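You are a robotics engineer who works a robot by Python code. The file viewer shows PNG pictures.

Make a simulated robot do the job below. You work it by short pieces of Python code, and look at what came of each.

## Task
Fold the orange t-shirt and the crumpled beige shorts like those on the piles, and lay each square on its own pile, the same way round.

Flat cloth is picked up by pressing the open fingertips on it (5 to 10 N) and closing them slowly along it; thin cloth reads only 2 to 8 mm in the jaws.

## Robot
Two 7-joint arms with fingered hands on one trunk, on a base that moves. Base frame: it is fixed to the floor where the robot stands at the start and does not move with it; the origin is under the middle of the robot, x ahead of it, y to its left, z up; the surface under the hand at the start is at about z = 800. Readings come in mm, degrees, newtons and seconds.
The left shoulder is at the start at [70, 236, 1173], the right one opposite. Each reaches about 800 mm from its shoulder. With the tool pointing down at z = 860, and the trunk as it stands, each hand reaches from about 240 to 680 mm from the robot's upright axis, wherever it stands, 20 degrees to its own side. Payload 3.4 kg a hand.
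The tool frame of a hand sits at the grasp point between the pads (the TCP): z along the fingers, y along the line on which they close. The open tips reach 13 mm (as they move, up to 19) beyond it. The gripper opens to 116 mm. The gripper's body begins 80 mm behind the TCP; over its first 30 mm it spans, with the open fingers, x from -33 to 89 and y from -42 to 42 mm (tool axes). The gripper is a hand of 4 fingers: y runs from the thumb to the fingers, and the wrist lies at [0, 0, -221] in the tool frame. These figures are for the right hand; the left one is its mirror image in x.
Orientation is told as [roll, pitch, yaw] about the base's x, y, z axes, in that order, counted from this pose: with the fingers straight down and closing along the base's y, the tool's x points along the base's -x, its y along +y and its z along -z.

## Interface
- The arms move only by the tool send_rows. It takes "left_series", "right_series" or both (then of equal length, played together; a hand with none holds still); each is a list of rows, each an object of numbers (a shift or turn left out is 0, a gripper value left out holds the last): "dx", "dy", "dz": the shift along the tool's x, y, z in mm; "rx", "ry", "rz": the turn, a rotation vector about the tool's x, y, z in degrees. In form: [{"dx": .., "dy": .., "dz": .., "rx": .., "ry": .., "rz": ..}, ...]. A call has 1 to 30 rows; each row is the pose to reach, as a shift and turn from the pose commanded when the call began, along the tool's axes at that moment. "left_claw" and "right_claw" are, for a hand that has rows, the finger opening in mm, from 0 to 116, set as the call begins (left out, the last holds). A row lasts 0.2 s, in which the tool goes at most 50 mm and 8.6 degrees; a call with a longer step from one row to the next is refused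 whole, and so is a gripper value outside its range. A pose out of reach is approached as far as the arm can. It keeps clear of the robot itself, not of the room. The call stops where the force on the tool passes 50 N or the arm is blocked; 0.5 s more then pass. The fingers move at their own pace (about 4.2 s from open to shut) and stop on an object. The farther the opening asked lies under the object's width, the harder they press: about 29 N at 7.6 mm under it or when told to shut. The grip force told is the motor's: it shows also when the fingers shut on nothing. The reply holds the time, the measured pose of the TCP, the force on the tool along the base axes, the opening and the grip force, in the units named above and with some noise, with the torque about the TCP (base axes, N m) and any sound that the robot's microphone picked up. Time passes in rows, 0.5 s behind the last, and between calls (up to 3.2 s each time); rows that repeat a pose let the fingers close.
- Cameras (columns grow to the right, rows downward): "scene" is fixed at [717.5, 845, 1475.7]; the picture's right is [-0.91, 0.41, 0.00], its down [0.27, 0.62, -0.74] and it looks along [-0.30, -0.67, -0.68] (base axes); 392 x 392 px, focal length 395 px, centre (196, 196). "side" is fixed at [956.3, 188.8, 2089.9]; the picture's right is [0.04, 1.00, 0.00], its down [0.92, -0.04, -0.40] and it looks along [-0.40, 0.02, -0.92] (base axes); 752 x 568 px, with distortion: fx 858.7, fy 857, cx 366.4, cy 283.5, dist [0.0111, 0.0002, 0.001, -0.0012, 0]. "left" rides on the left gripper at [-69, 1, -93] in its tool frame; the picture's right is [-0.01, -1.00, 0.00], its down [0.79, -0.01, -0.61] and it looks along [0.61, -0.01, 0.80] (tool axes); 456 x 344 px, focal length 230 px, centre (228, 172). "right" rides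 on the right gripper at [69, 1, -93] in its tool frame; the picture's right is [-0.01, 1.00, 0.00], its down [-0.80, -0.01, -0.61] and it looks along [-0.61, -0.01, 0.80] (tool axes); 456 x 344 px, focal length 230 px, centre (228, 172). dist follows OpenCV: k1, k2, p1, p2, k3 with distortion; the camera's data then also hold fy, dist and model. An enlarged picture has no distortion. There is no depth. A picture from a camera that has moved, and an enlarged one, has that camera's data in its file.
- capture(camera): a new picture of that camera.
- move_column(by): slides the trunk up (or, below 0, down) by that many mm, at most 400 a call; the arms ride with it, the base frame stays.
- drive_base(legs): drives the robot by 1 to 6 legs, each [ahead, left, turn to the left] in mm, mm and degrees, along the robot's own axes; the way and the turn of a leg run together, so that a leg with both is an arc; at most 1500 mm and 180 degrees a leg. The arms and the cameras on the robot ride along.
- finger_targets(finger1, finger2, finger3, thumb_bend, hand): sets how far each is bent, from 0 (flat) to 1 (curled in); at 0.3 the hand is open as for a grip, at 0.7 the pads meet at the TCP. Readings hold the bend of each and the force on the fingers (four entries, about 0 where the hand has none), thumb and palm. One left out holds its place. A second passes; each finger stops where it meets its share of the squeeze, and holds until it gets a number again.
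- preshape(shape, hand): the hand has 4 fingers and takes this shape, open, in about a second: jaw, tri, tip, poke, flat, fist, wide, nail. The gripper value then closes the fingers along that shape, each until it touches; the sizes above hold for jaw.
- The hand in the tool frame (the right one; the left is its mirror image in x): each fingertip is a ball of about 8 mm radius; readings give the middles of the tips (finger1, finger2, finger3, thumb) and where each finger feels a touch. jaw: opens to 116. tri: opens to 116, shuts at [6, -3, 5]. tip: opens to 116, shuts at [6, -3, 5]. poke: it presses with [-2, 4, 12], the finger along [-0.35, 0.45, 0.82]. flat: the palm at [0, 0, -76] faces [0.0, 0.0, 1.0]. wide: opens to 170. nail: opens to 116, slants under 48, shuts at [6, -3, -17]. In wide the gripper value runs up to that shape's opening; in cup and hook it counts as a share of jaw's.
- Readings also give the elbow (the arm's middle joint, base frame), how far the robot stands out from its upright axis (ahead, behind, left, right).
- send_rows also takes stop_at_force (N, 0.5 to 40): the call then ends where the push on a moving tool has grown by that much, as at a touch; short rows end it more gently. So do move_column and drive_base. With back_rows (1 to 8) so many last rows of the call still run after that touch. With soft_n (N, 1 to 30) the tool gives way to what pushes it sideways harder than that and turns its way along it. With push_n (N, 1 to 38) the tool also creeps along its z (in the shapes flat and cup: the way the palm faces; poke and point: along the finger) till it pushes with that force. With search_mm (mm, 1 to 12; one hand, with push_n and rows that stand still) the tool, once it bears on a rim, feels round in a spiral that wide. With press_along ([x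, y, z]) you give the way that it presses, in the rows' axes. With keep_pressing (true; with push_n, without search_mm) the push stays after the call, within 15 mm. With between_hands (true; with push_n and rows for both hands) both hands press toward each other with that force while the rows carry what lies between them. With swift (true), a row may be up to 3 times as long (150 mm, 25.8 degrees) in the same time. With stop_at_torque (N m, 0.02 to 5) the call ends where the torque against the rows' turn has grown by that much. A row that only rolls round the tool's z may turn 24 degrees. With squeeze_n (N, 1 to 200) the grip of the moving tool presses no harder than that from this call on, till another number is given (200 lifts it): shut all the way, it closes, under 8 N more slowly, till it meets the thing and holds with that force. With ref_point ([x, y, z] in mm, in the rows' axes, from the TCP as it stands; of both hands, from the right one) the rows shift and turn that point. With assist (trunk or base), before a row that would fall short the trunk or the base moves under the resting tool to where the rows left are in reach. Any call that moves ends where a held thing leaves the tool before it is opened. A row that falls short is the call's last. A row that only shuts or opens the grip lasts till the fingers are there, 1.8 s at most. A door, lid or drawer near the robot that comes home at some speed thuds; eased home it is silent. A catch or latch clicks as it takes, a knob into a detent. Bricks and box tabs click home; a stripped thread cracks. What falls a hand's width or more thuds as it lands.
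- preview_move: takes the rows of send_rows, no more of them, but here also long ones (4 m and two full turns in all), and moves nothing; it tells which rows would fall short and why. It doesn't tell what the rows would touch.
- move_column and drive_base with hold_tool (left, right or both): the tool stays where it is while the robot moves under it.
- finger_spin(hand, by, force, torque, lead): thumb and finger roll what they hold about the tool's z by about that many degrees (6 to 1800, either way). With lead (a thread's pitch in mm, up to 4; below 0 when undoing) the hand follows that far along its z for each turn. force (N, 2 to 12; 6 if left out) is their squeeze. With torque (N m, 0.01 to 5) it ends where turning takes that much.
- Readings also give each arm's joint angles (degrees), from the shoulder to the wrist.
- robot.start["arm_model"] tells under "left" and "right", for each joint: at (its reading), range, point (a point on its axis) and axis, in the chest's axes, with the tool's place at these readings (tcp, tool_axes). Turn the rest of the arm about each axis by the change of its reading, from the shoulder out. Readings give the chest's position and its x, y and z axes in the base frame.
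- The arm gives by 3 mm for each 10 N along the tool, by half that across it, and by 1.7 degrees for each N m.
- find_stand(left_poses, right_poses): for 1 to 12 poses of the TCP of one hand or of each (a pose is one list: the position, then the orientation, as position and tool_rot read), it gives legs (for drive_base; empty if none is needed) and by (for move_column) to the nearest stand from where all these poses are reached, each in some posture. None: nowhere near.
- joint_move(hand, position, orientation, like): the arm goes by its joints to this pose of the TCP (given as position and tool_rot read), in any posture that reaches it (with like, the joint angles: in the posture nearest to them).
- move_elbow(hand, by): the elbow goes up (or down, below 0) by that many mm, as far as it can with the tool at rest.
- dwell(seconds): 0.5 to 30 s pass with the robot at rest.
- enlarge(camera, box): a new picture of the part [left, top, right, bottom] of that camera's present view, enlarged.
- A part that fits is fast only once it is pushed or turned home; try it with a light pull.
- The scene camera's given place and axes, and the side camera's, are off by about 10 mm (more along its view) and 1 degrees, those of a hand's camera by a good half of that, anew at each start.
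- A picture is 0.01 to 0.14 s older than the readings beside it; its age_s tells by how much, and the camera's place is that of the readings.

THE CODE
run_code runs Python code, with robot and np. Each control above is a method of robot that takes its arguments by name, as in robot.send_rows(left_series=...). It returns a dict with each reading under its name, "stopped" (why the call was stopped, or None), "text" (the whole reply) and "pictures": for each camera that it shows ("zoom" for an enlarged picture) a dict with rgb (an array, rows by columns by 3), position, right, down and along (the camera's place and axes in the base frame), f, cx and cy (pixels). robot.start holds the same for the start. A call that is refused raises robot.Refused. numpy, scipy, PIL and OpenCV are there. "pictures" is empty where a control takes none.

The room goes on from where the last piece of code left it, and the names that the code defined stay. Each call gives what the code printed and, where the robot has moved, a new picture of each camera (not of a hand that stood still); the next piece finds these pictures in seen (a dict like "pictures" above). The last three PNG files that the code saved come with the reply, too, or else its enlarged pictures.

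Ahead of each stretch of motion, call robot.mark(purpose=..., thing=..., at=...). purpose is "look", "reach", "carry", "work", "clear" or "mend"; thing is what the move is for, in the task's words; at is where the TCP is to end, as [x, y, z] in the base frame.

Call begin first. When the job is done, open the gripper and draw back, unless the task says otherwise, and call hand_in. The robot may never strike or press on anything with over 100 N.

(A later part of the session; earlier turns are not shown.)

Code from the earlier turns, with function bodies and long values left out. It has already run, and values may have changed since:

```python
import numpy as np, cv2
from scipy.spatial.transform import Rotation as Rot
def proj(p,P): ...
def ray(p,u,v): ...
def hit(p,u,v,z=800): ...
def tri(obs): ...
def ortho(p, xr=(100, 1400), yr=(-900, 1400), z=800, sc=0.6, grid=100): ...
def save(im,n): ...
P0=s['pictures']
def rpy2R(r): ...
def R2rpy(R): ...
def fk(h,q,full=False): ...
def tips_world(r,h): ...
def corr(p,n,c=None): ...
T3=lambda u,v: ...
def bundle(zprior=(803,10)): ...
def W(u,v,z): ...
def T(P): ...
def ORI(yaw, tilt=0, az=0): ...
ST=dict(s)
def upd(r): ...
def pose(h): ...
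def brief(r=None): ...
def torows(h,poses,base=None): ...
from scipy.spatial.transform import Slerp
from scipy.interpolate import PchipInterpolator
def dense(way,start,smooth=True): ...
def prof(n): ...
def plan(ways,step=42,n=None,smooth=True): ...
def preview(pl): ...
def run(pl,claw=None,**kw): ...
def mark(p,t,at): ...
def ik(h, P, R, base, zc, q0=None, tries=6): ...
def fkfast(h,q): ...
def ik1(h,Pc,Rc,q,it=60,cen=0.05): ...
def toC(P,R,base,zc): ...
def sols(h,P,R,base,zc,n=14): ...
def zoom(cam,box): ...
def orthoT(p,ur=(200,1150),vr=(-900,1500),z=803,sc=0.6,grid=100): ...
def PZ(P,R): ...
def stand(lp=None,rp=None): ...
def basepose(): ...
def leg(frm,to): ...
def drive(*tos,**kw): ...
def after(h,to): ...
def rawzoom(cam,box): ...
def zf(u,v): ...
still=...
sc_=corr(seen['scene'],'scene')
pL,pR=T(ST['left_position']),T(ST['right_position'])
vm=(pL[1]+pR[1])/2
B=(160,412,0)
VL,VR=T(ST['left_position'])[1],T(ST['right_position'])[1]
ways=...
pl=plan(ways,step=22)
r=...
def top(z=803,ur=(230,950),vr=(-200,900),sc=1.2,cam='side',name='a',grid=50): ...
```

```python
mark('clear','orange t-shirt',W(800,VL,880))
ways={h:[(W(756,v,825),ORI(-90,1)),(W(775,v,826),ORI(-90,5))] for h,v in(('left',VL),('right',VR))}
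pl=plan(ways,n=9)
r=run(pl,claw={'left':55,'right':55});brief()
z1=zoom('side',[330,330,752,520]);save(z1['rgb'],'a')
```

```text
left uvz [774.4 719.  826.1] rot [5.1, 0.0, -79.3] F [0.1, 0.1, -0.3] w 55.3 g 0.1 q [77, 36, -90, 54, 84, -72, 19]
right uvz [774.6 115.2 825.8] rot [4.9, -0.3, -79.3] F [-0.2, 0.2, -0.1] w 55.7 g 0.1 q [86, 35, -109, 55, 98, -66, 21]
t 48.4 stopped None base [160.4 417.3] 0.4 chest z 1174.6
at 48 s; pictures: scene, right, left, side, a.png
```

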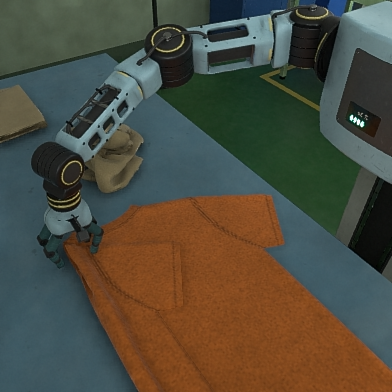

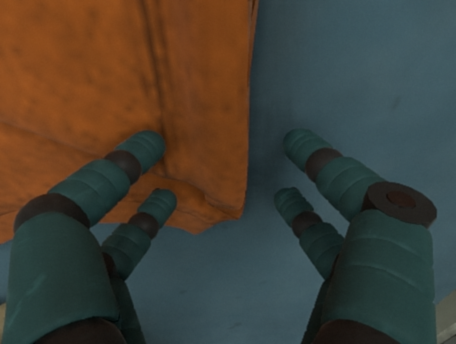

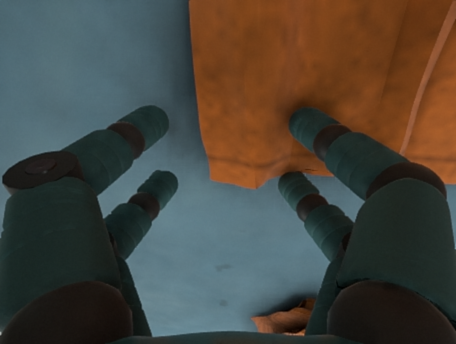

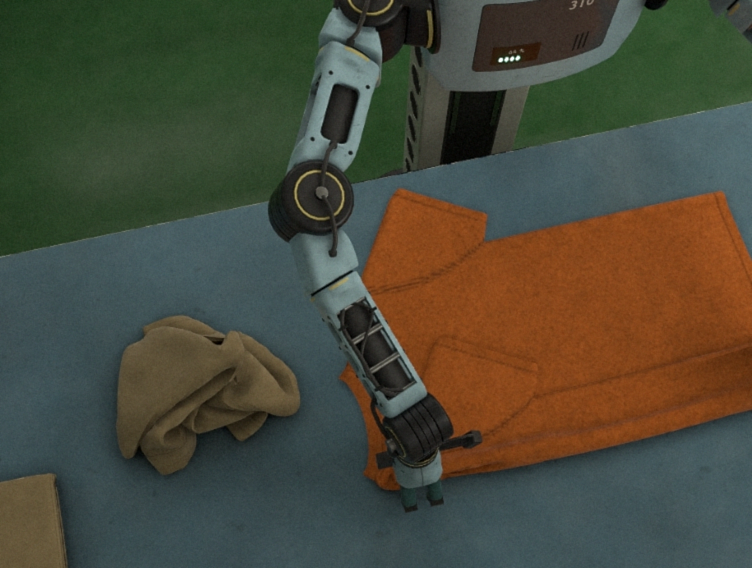

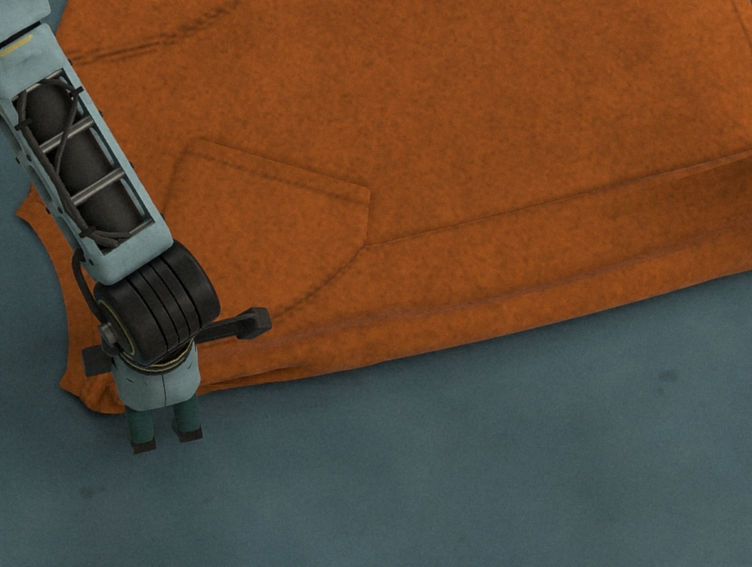

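```python
mark('clear','orange t-shirt',np.array(ST['left_position'])+[0,0,90])
r=upd(robot.move_column(by=90));brief()
def go(ways,claw=None,step=40,n=None,check=True,**kw):
    pl=plan(ways,step=step,n=n)
    if check:
        idx=np.unique(np.linspace(0,len(next(iter(pl.values())))-1,min(30,len(next(iter(pl.values()))))).round().astype(int))
        r=robot.preview_move(**{h+'_series':torows(h,[p[i] for i in idx]) for h,p in pl.items()})
        if 'every row' not in r['text']:
            print('NOT RUN:',r['text'].split('left fingertips')[0].split('right fingertips')[0]);return None
    r=run(pl,claw,**kw);brief();return r
mark('reach','orange t-shirt',W(470,712,915))
r=go({'left':[(W(475,712,915),ORI(-90))],'right':[(W(400,262,915),ORI(-90))]},claw={'left':44,'right':44})
sd=top()
z1=zoom('side',[320,330,752,540]);save(z1['rgb'],'b')
z1=zoom('scene',[50,190,200,340]);save(cv2.resize(z1['rgb'],None,fx=2,fy=2),'c')
```

```text
left uvz [775.  719.3 915.2] rot [5.1, 0.0, -79.3] F [-0.7, 0.4, -0.8] w 55.2 g 0.2 q [77, 36, -91, 54, 84, -72, 19]
right uvz [774.9 115.5 915. ] rot [4.9, -0.3, -79.3] F [0.2, 0.3, -0.3] w 55.7 g 0.1 q [86, 35, -110, 56, 98, -65, 21]
t 50.1 stopped None base [160.4 417.3] 0.4 chest z 1263.8
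NOT RUN: right hand would fall short: row 12 (row 12: joint 4 at its end (1 is at the shoulder); short by 18.0 mm and 0.0 degrees; the last pose is in reach with the trunk moved by 50.0 mm; with assist the robot looks for a place from which the rows are in reach)
at 50 s; pictures: scene, right, left, side, a.png, b.png, c.png
```

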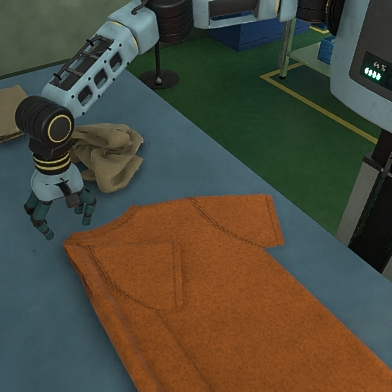

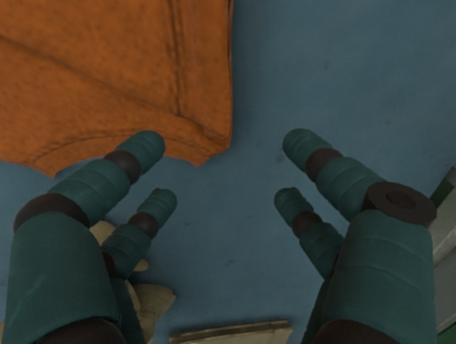

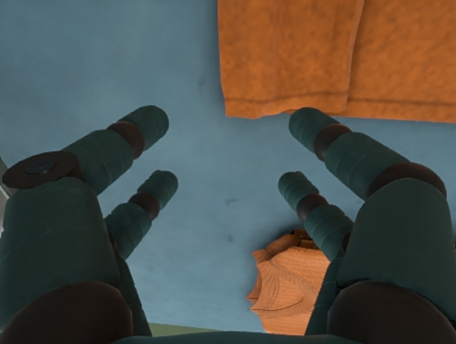

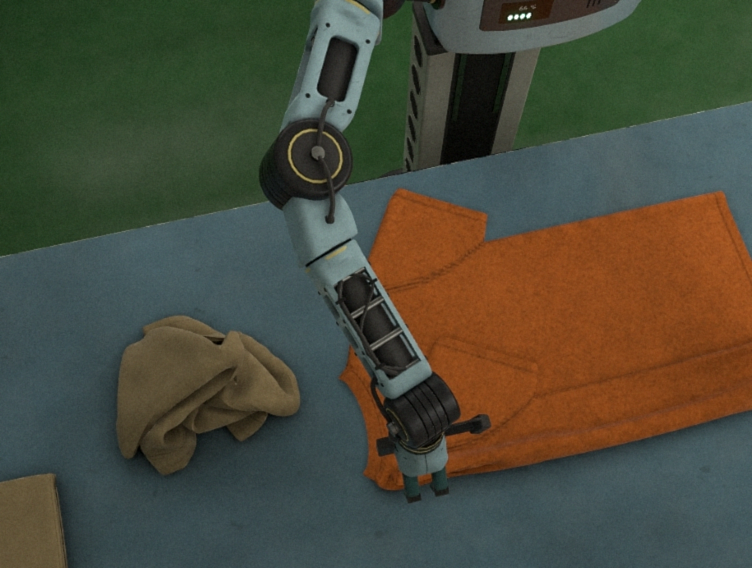

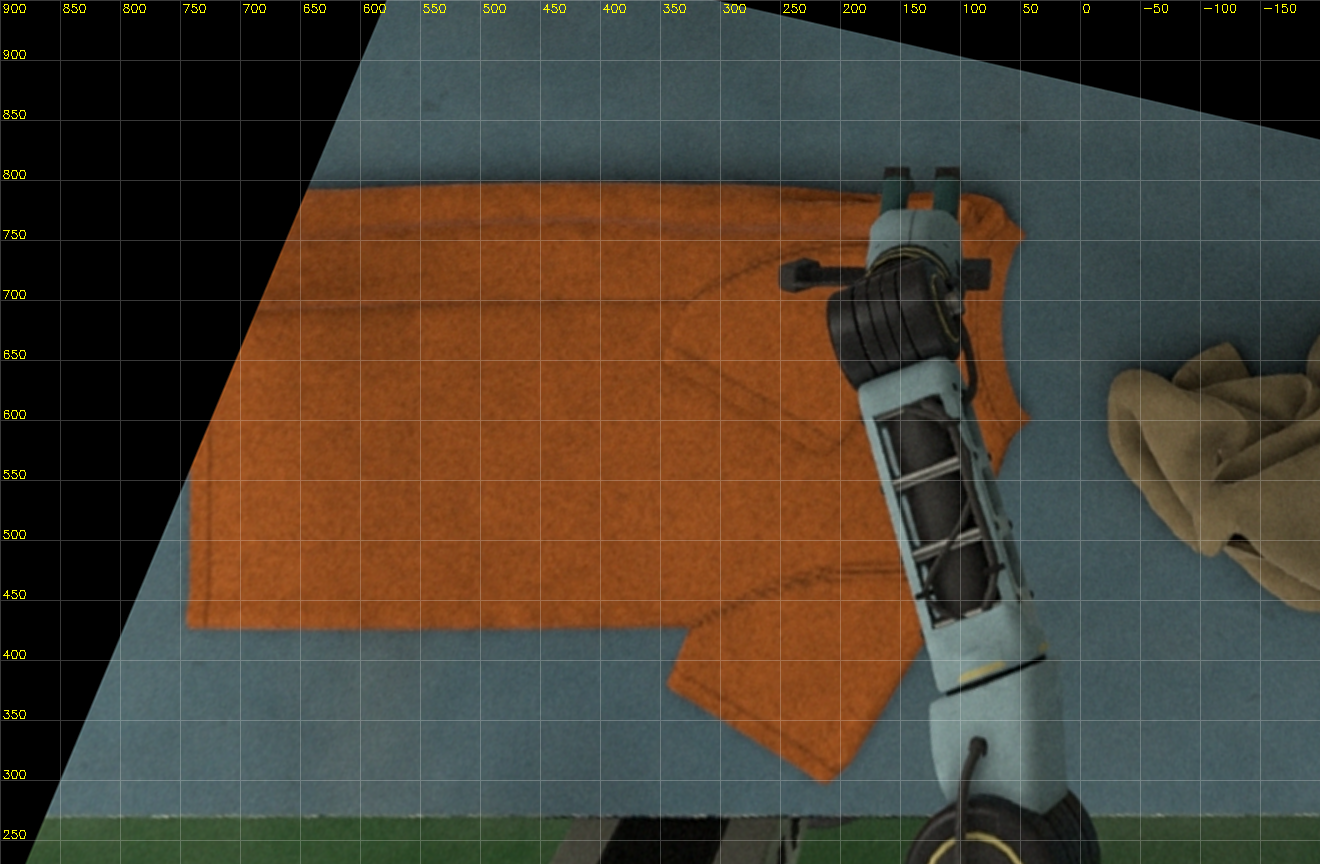

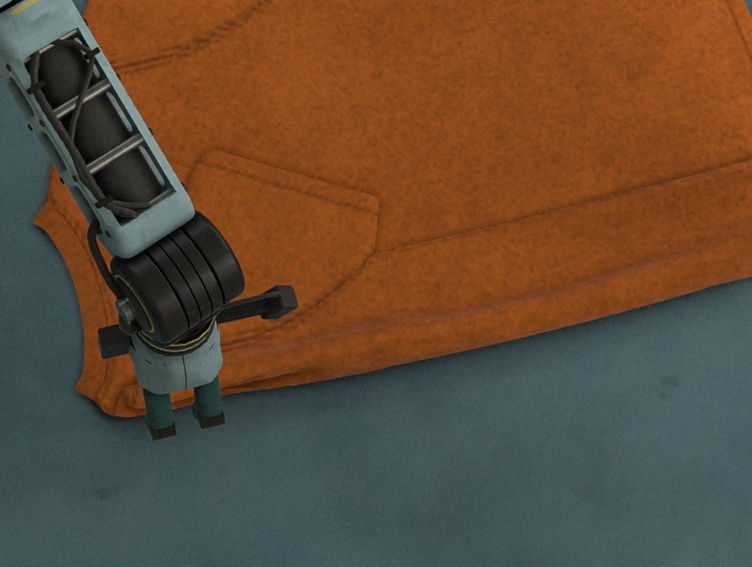

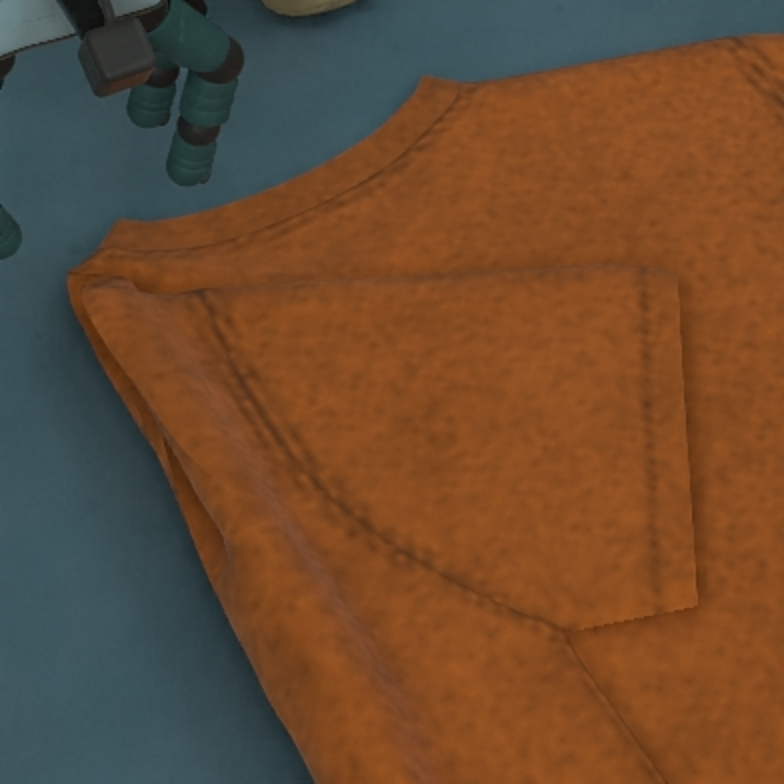

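```python
mark('reach','orange t-shirt',W(456,713,818))
r=go({'left':[(W(520,713,890),ORI(-90)),(W(456,713,821),ORI(-90))],'right':[(W(450,250,890),ORI(-90)),(W(370,260,821),ORI(-90))]},claw={'left':40,'right':40})
```

```text
left uvz [456.6 712.2 821.6] rot [0.3, 0.1, -79.3] F [-0.1, -0.2, -0.3] w 39.5 g 0.0 q [60, 78, -106, 125, 55, -59, 58]
right uvz [369.7 258.5 821.7] rot [-0.1, -0.1, -79.3] F [-0.1, 0.4, 0.4] w 39.7 g 0.0 q [68, 49, -126, 136, 39, -69, 102]
t 54.0 stopped None base [160.4 417.3] 0.4 chest z 1263.1
at 54 s; pictures: scene, right, left, side
```

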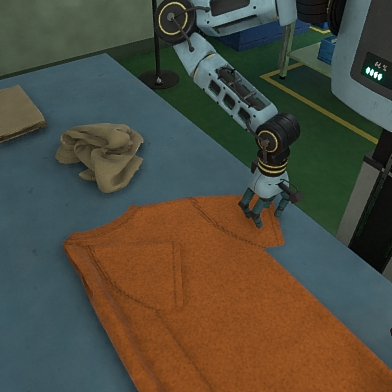

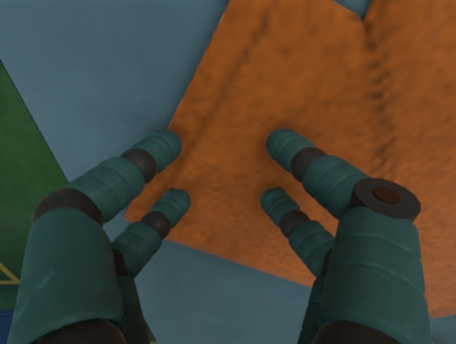

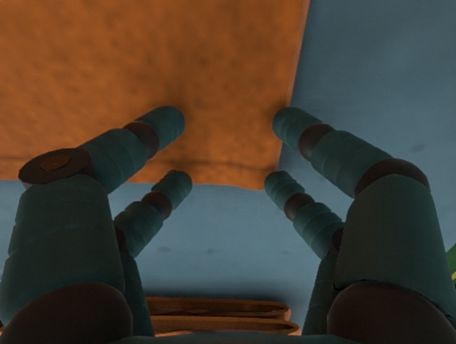

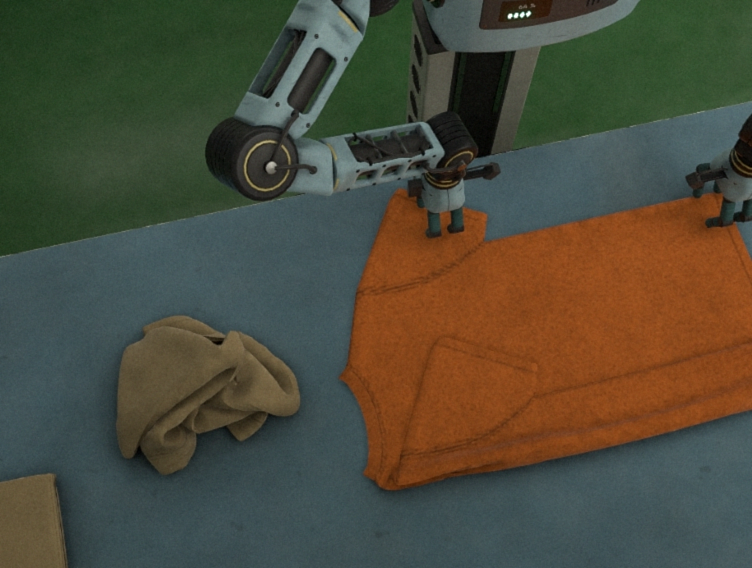

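```python
mark('work','orange t-shirt',W(456,713,814))
r=still(['left','right'],7,push_n=7);brief();print(ST['left_fingertips'])
r=still(['left','right'],8,claw=0,push_n=7);brief();print(ST['left_fingertips'],ST['right_fingertips'])
sd=top()
def handz(name='b',box=(130,70,340,240)):
    z1=zoom('left',box);z2=zoom('right',(box[0],box[1]+20,box[2],box[3]+20))
    save(cv2.resize(np.hstack([z1['rgb'],z2['rgb']]),None,fx=1.5,fy=1.5,interpolation=cv2.INTER_CUBIC),name)
handz()
```

```text
left uvz [456.6 711.9 815.2] rot [0.6, 0.1, -79.3] F [-0.7, 0.4, 5.9] w 40.1 g 0.1 q [59, 77, -106, 124, 54, -58, 58]
right uvz [369.7 258.9 815.1] rot [-0.1, 0.0, -79.3] F [0.5, -0.1, 7.8] w 39.8 g 0.0 q [68, 49, -126, 135, 38, -68, 102]
t 55.8 stopped None base [160.4 417.3] 0.4 chest z 1263.1
[[-19.1, 28.5, 5.5], [18.8, 28.1, 4.8], [18.7, -27.8, 5.2], [-19.4, -27.2, 5.2]]
left uvz [456.5 711.4 814.9] rot [0.5, 0.0, -79.4] F [0.1, -0.2, 6.8] w 0.0 g 29.2 q [59, 77, -106, 124, 54, -58, 58]
right uvz [369.9 258.9 815. ] rot [0.0, 0.2, -79.3] F [-0.2, 0.1, 6.9] w 1.0 g 29.2 q [67, 49, -126, 135, 38, -68, 102]
t 59.8 stopped None base [160.4 417.3] 0.4 chest z 1263.2
[[-18.6, 14.1, 3.8], [18.8, 16.3, 4.3], [19.2, 0.7, 3.5], [-19.2, -1.9, 3.8]] [[19.0, 11.6, 3.9], [-18.4, 14.9, 3.8], [-20.0, -0.1, 4.4], [19.6, -4.7, 3.2]]
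at 60 s; pictures: scene, right, left, side, a.png, b.png
```

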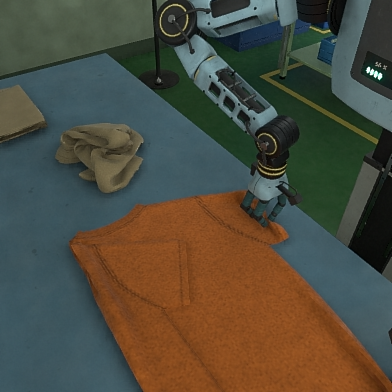

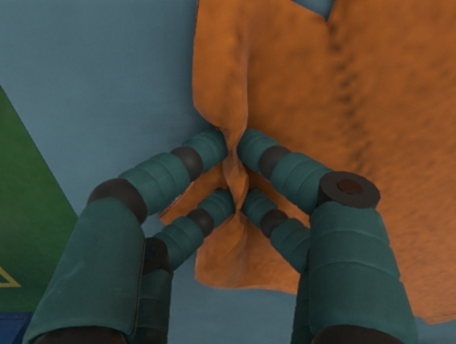

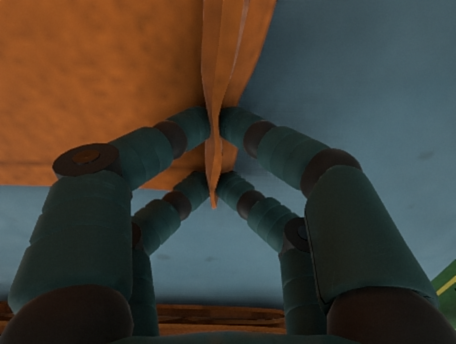

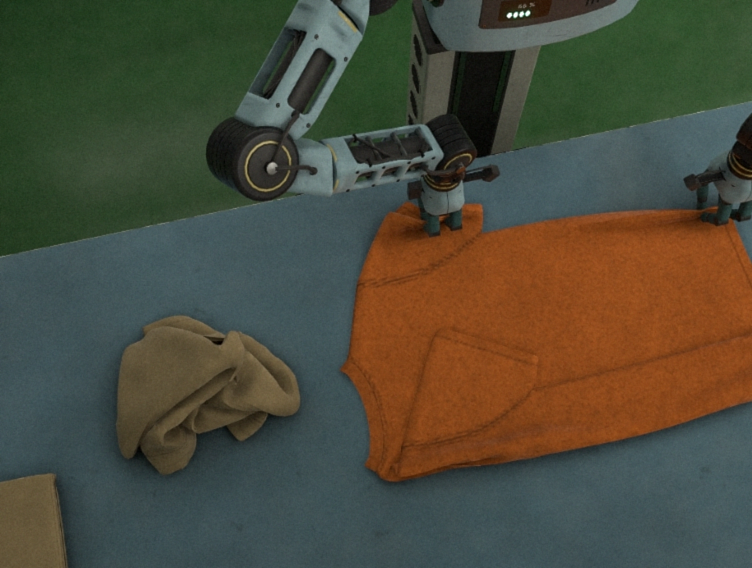

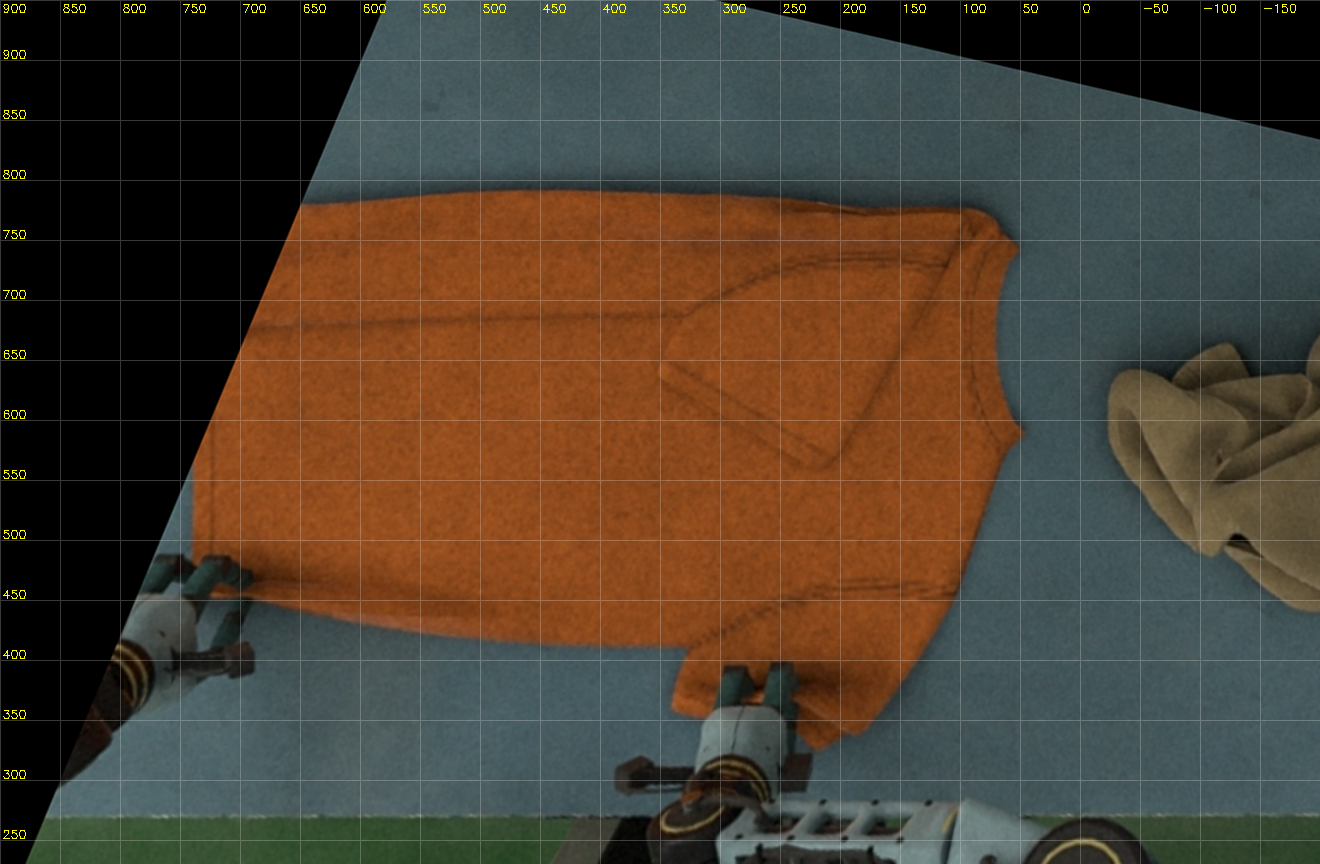

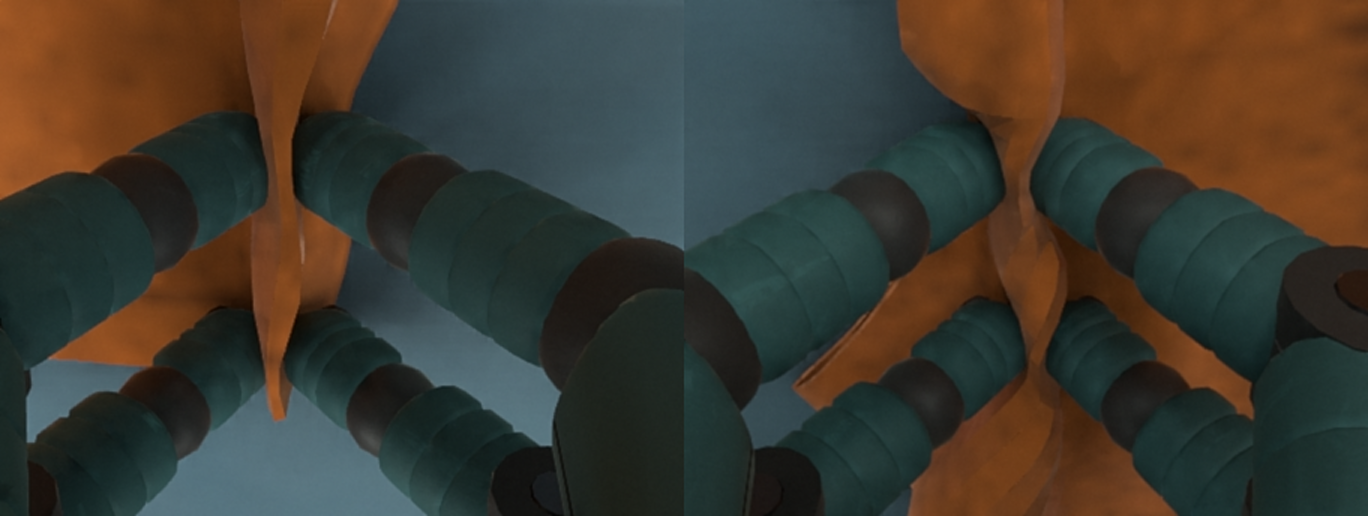

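```python
def arc(u0,u1,z0,z1,hgt,v,t0,t1,n=8,yaw=-90):
    out=[]
    for k in range(1,n+1):
        a=np.pi*k/n;f=(1-np.cos(a))/2
        out.append((W(u0+(u1-u0)*f,v,z0+(z1-z0)*k/n+hgt*np.sin(a)),ORI(yaw,t0+(t1-t0)*max(0,(k/n-0.25)/0.75))))
    return out
def plan_sync(ways,n):
    out={}
    for h,w in ways.items():
        p0=pose(h);ps=np.array([p0[0]]+[x[0] for x in w]);Rs=Rot.from_matrix([p0[1]]+[x[1] for x in w]);t=np.linspace(0,1,len(ps));x=np.clip(prof(n),0,1)
        out[h]=list(zip(PchipInterpolator(t,ps)(x),Slerp(t,Rs)(x).as_matrix()))
    return out
def gos(ways,n,claw=None,**kw):
    pl=plan_sync(ways,n)
    idx=np.unique(np.linspace(0,n-1,min(30,n)).round().astype(int))
    r=robot.preview_move(**{h+'_series':torows(h,[p[i] for i in idx]) for h,p in pl.items()})
    if 'every row' not in r['text']:
        print('NOT RUN:',r['text'].split('left fingertips')[0].split('right fingertips')[0]);return None
    r=run(pl,claw,**kw);brief();return r
mark('work','orange t-shirt',W(548,712,833))
r=gos({'left':arc(456.5,548,815,833,32,712,0,-25),'right':arc(370,632,815,831,112,259,0,-18)},20)
sd=top()
z1=zoom('scene',[60,170,392,392]);save(cv2.resize(z1['rgb'],None,fx=2.5,fy=2.5),'b')
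```

```text
left uvz [548.2 712.7 829.4] rot [-25.4, -0.1, -78.9] F [-0.9, 0.1, 0.5] w 0.0 g 29.2 q [65, 50, -97, 82, 91, -84, 31]
right uvz [632.2 259.4 829. ] rot [-17.8, -0.3, -79.3] F [0.4, 0.4, 0.7] w 1.0 g 29.3 q [73, 24, -106, 64, 97, -77, 39]
t 64.1 stopped None base [160.4 417.3] 0.4 chest z 1263.2
at 65 s; pictures: scene, right, left, side, a.png, b.png
```

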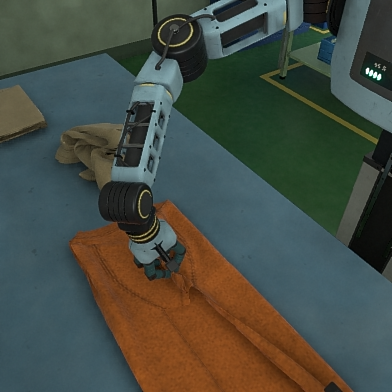

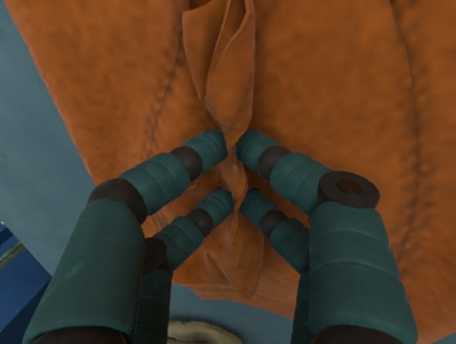

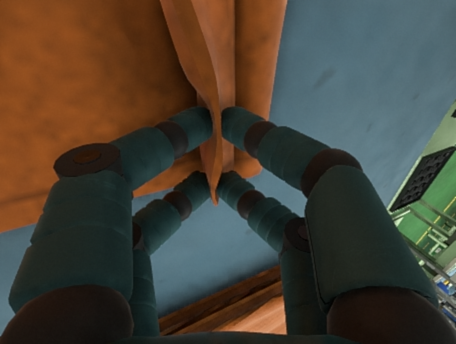

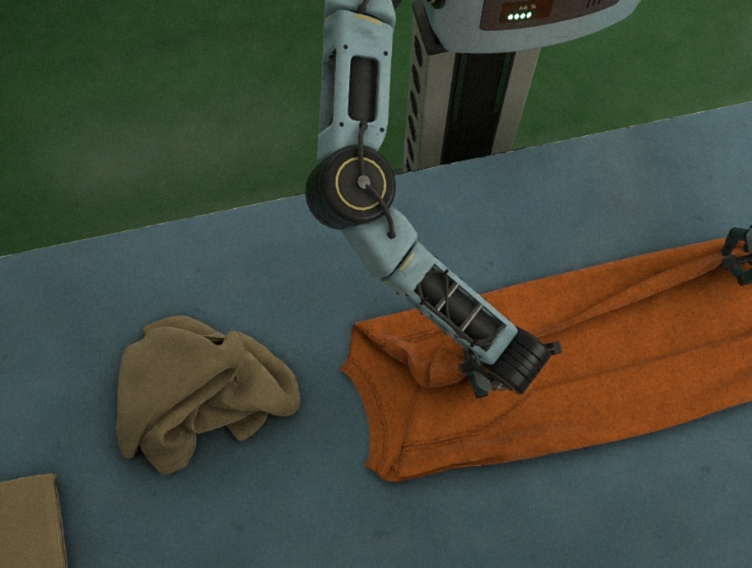

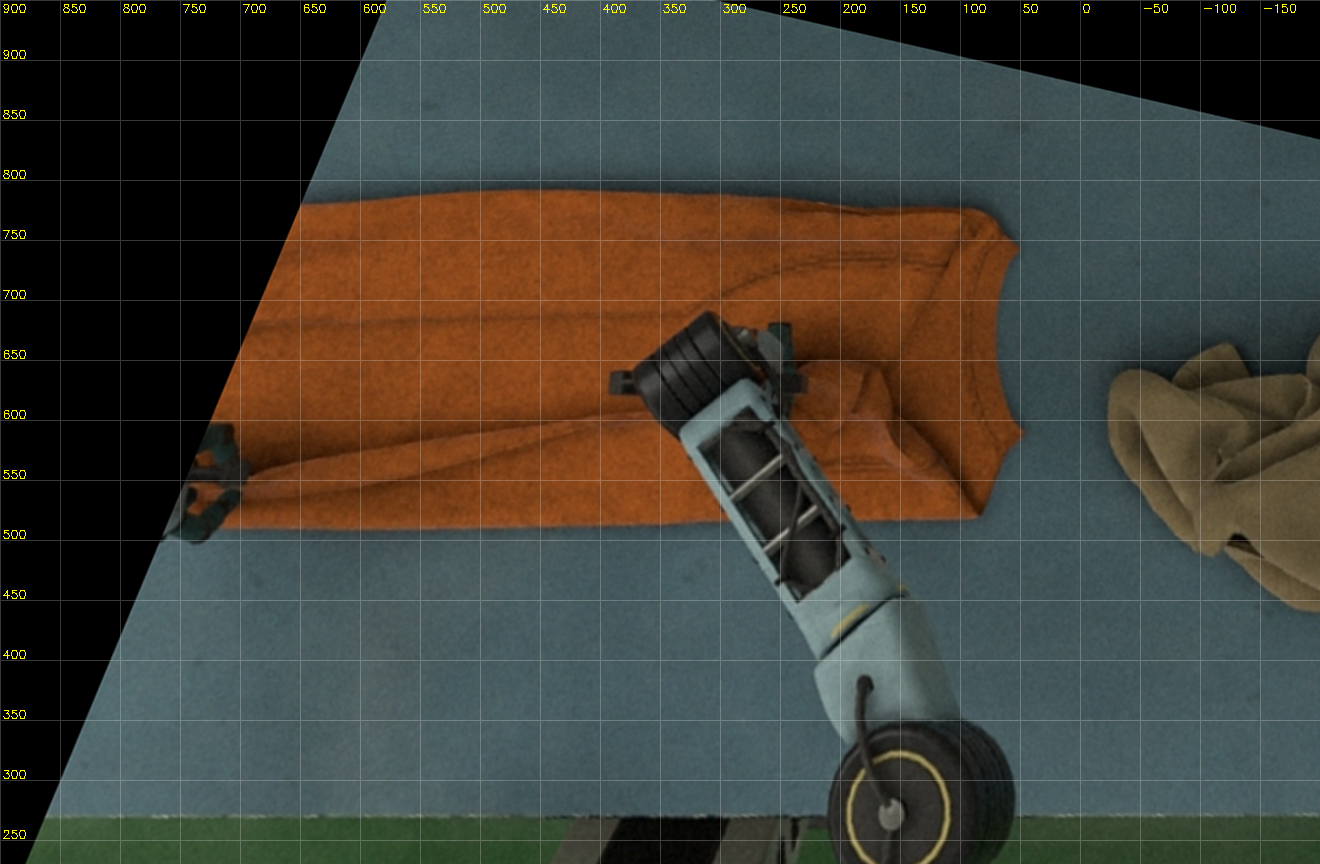

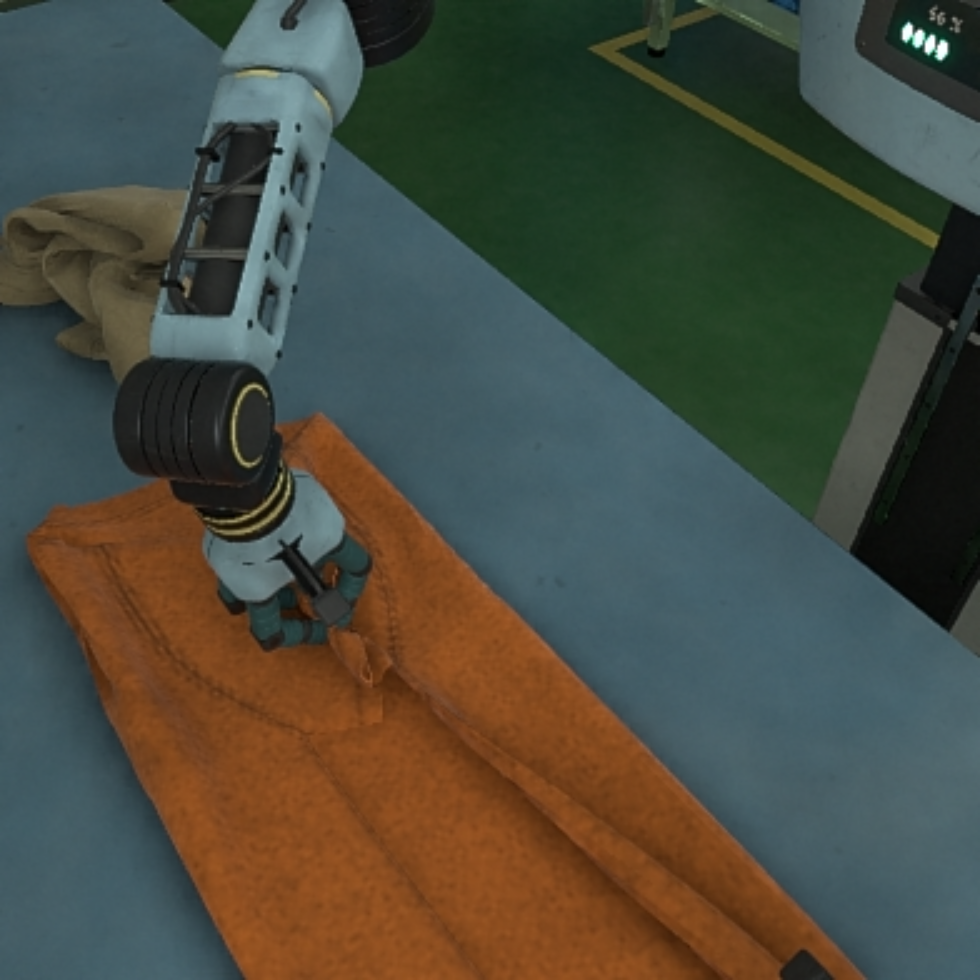

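```python
mark('work','orange t-shirt',W(562,712,829))
r=go({'left':[(W(563,712,830),ORI(-90,-27))],'right':[(W(644,259,834),ORI(-90,-18))]},n=2)
mark('clear','orange t-shirt',W(625,712,900))
r=gos({'left':[(W(567,712,833),ORI(-90,-25)),(W(580,712,834),ORI(-90,-20)),(W(607,712,833),ORI(-90,-12)),(W(632,712,840),ORI(-90,-5)),(W(640,712,900),ORI(-90,0))],
       'right':[(W(647,259,842),ORI(-90,-16)),(W(660,256,844),ORI(-90,-11)),(W(695,250,838),ORI(-90,-2)),(W(728,245,840),ORI(-90,5)),(W(735,240,900),ORI(-90,5))]},15,claw={'left':40,'right':40})
sd=top()
z1=zoom('scene',[60,170,392,392]);save(cv2.resize(z1['rgb'],None,fx=2.5,fy=2.5),'b')
```

```text
left uvz [562.4 712.1 830. ] rot [-27.2, 0.2, -79.7] F [-1.8, 0.0, -0.1] w 0.0 g 28.7 q [65, 46, -96, 75, 92, -86, 28]
right uvz [643.9 259.3 834.2] rot [-18.2, 0.0, -79.4] F [0.3, 0.0, -0.2] w 1.0 g 28.9 q [73, 22, -104, 59, 98, -78, 37]
t 65.6 stopped None base [160.4 417.3] 0.4 chest z 1263.2
left uvz [640.6 712.5 900. ] rot [0.1, 0.2, -79.0] F [-0.2, 0.1, -1.1] w 41.2 g 0.0 q [73, 58, -93, 95, 79, -74, 38]
right uvz [735.3 240.2 899.3] rot [4.9, 0.1, -79.3] F [-0.4, -0.1, -0.4] w 41.8 g 0.1 q [83, 29, -106, 71, 87, -66, 44]
t 69.3 stopped None base [160.4 417.3] 0.4 chest z 1262.6
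at 69 s; pictures: scene, right, left, side, a.png, b.png
```

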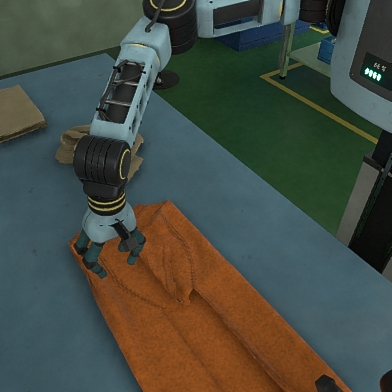

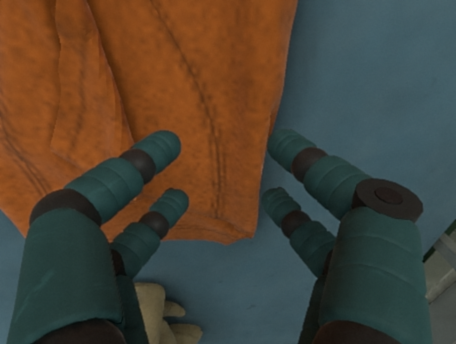

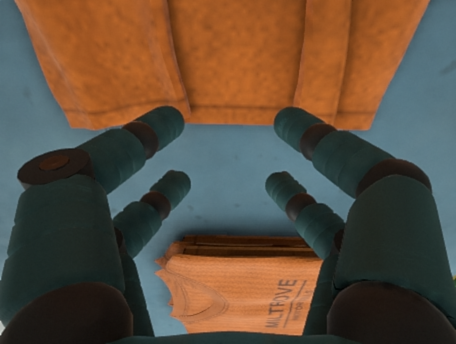

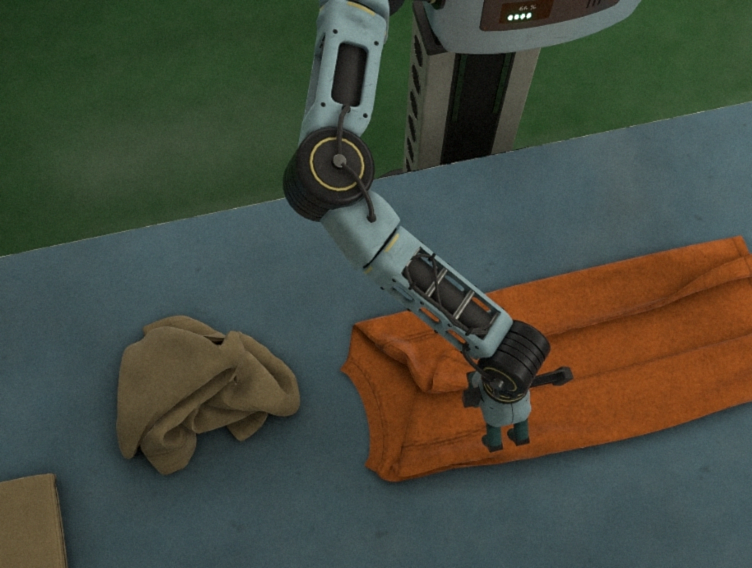

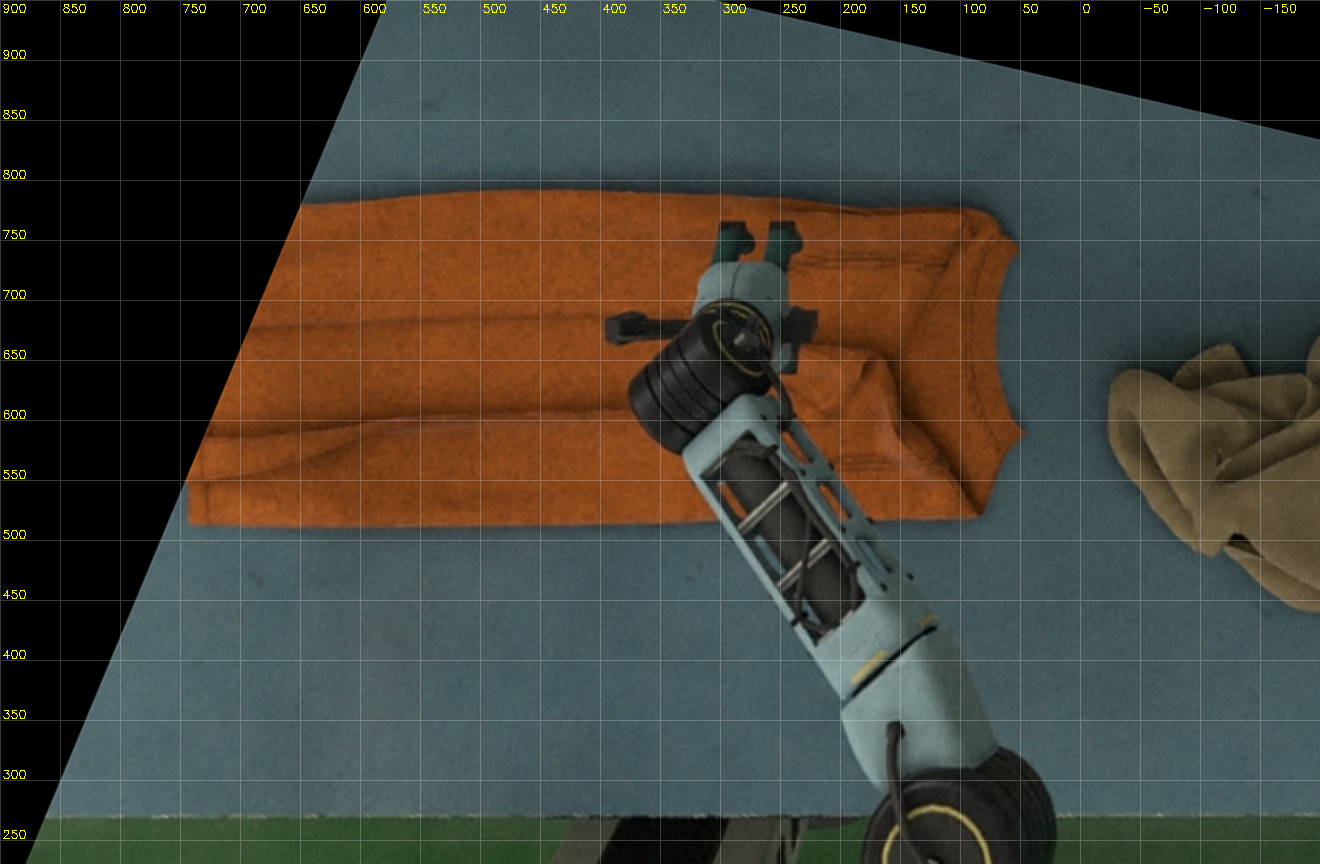

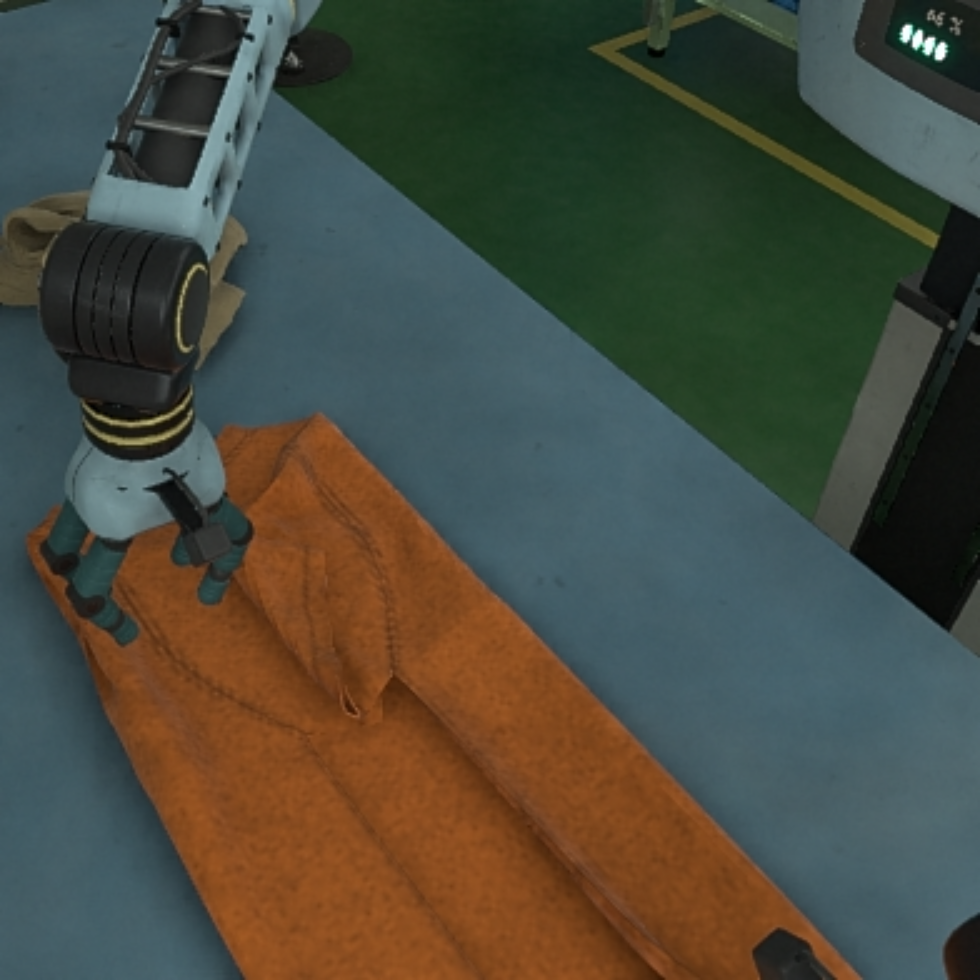

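```python
z1=zoom('scene',[135,195,225,315]);z2=zoom('right',[0,0,228,230]);z3=zoom('side',[335,290,505,420]);z4=zoom('left',[240,20,400,140])
save(cv2.resize(z1['rgb'],None,fx=2.5,fy=2.5,interpolation=cv2.INTER_CUBIC),'a');save(cv2.resize(np.hstack([z2['rgb'],z4['rgb']]),None,fx=1.7,fy=1.7,interpolation=cv2.INTER_CUBIC),'b');save(z3['rgb'],'c')
```

```text
at 69 s; pictures: a.png, b.png, c.png
```

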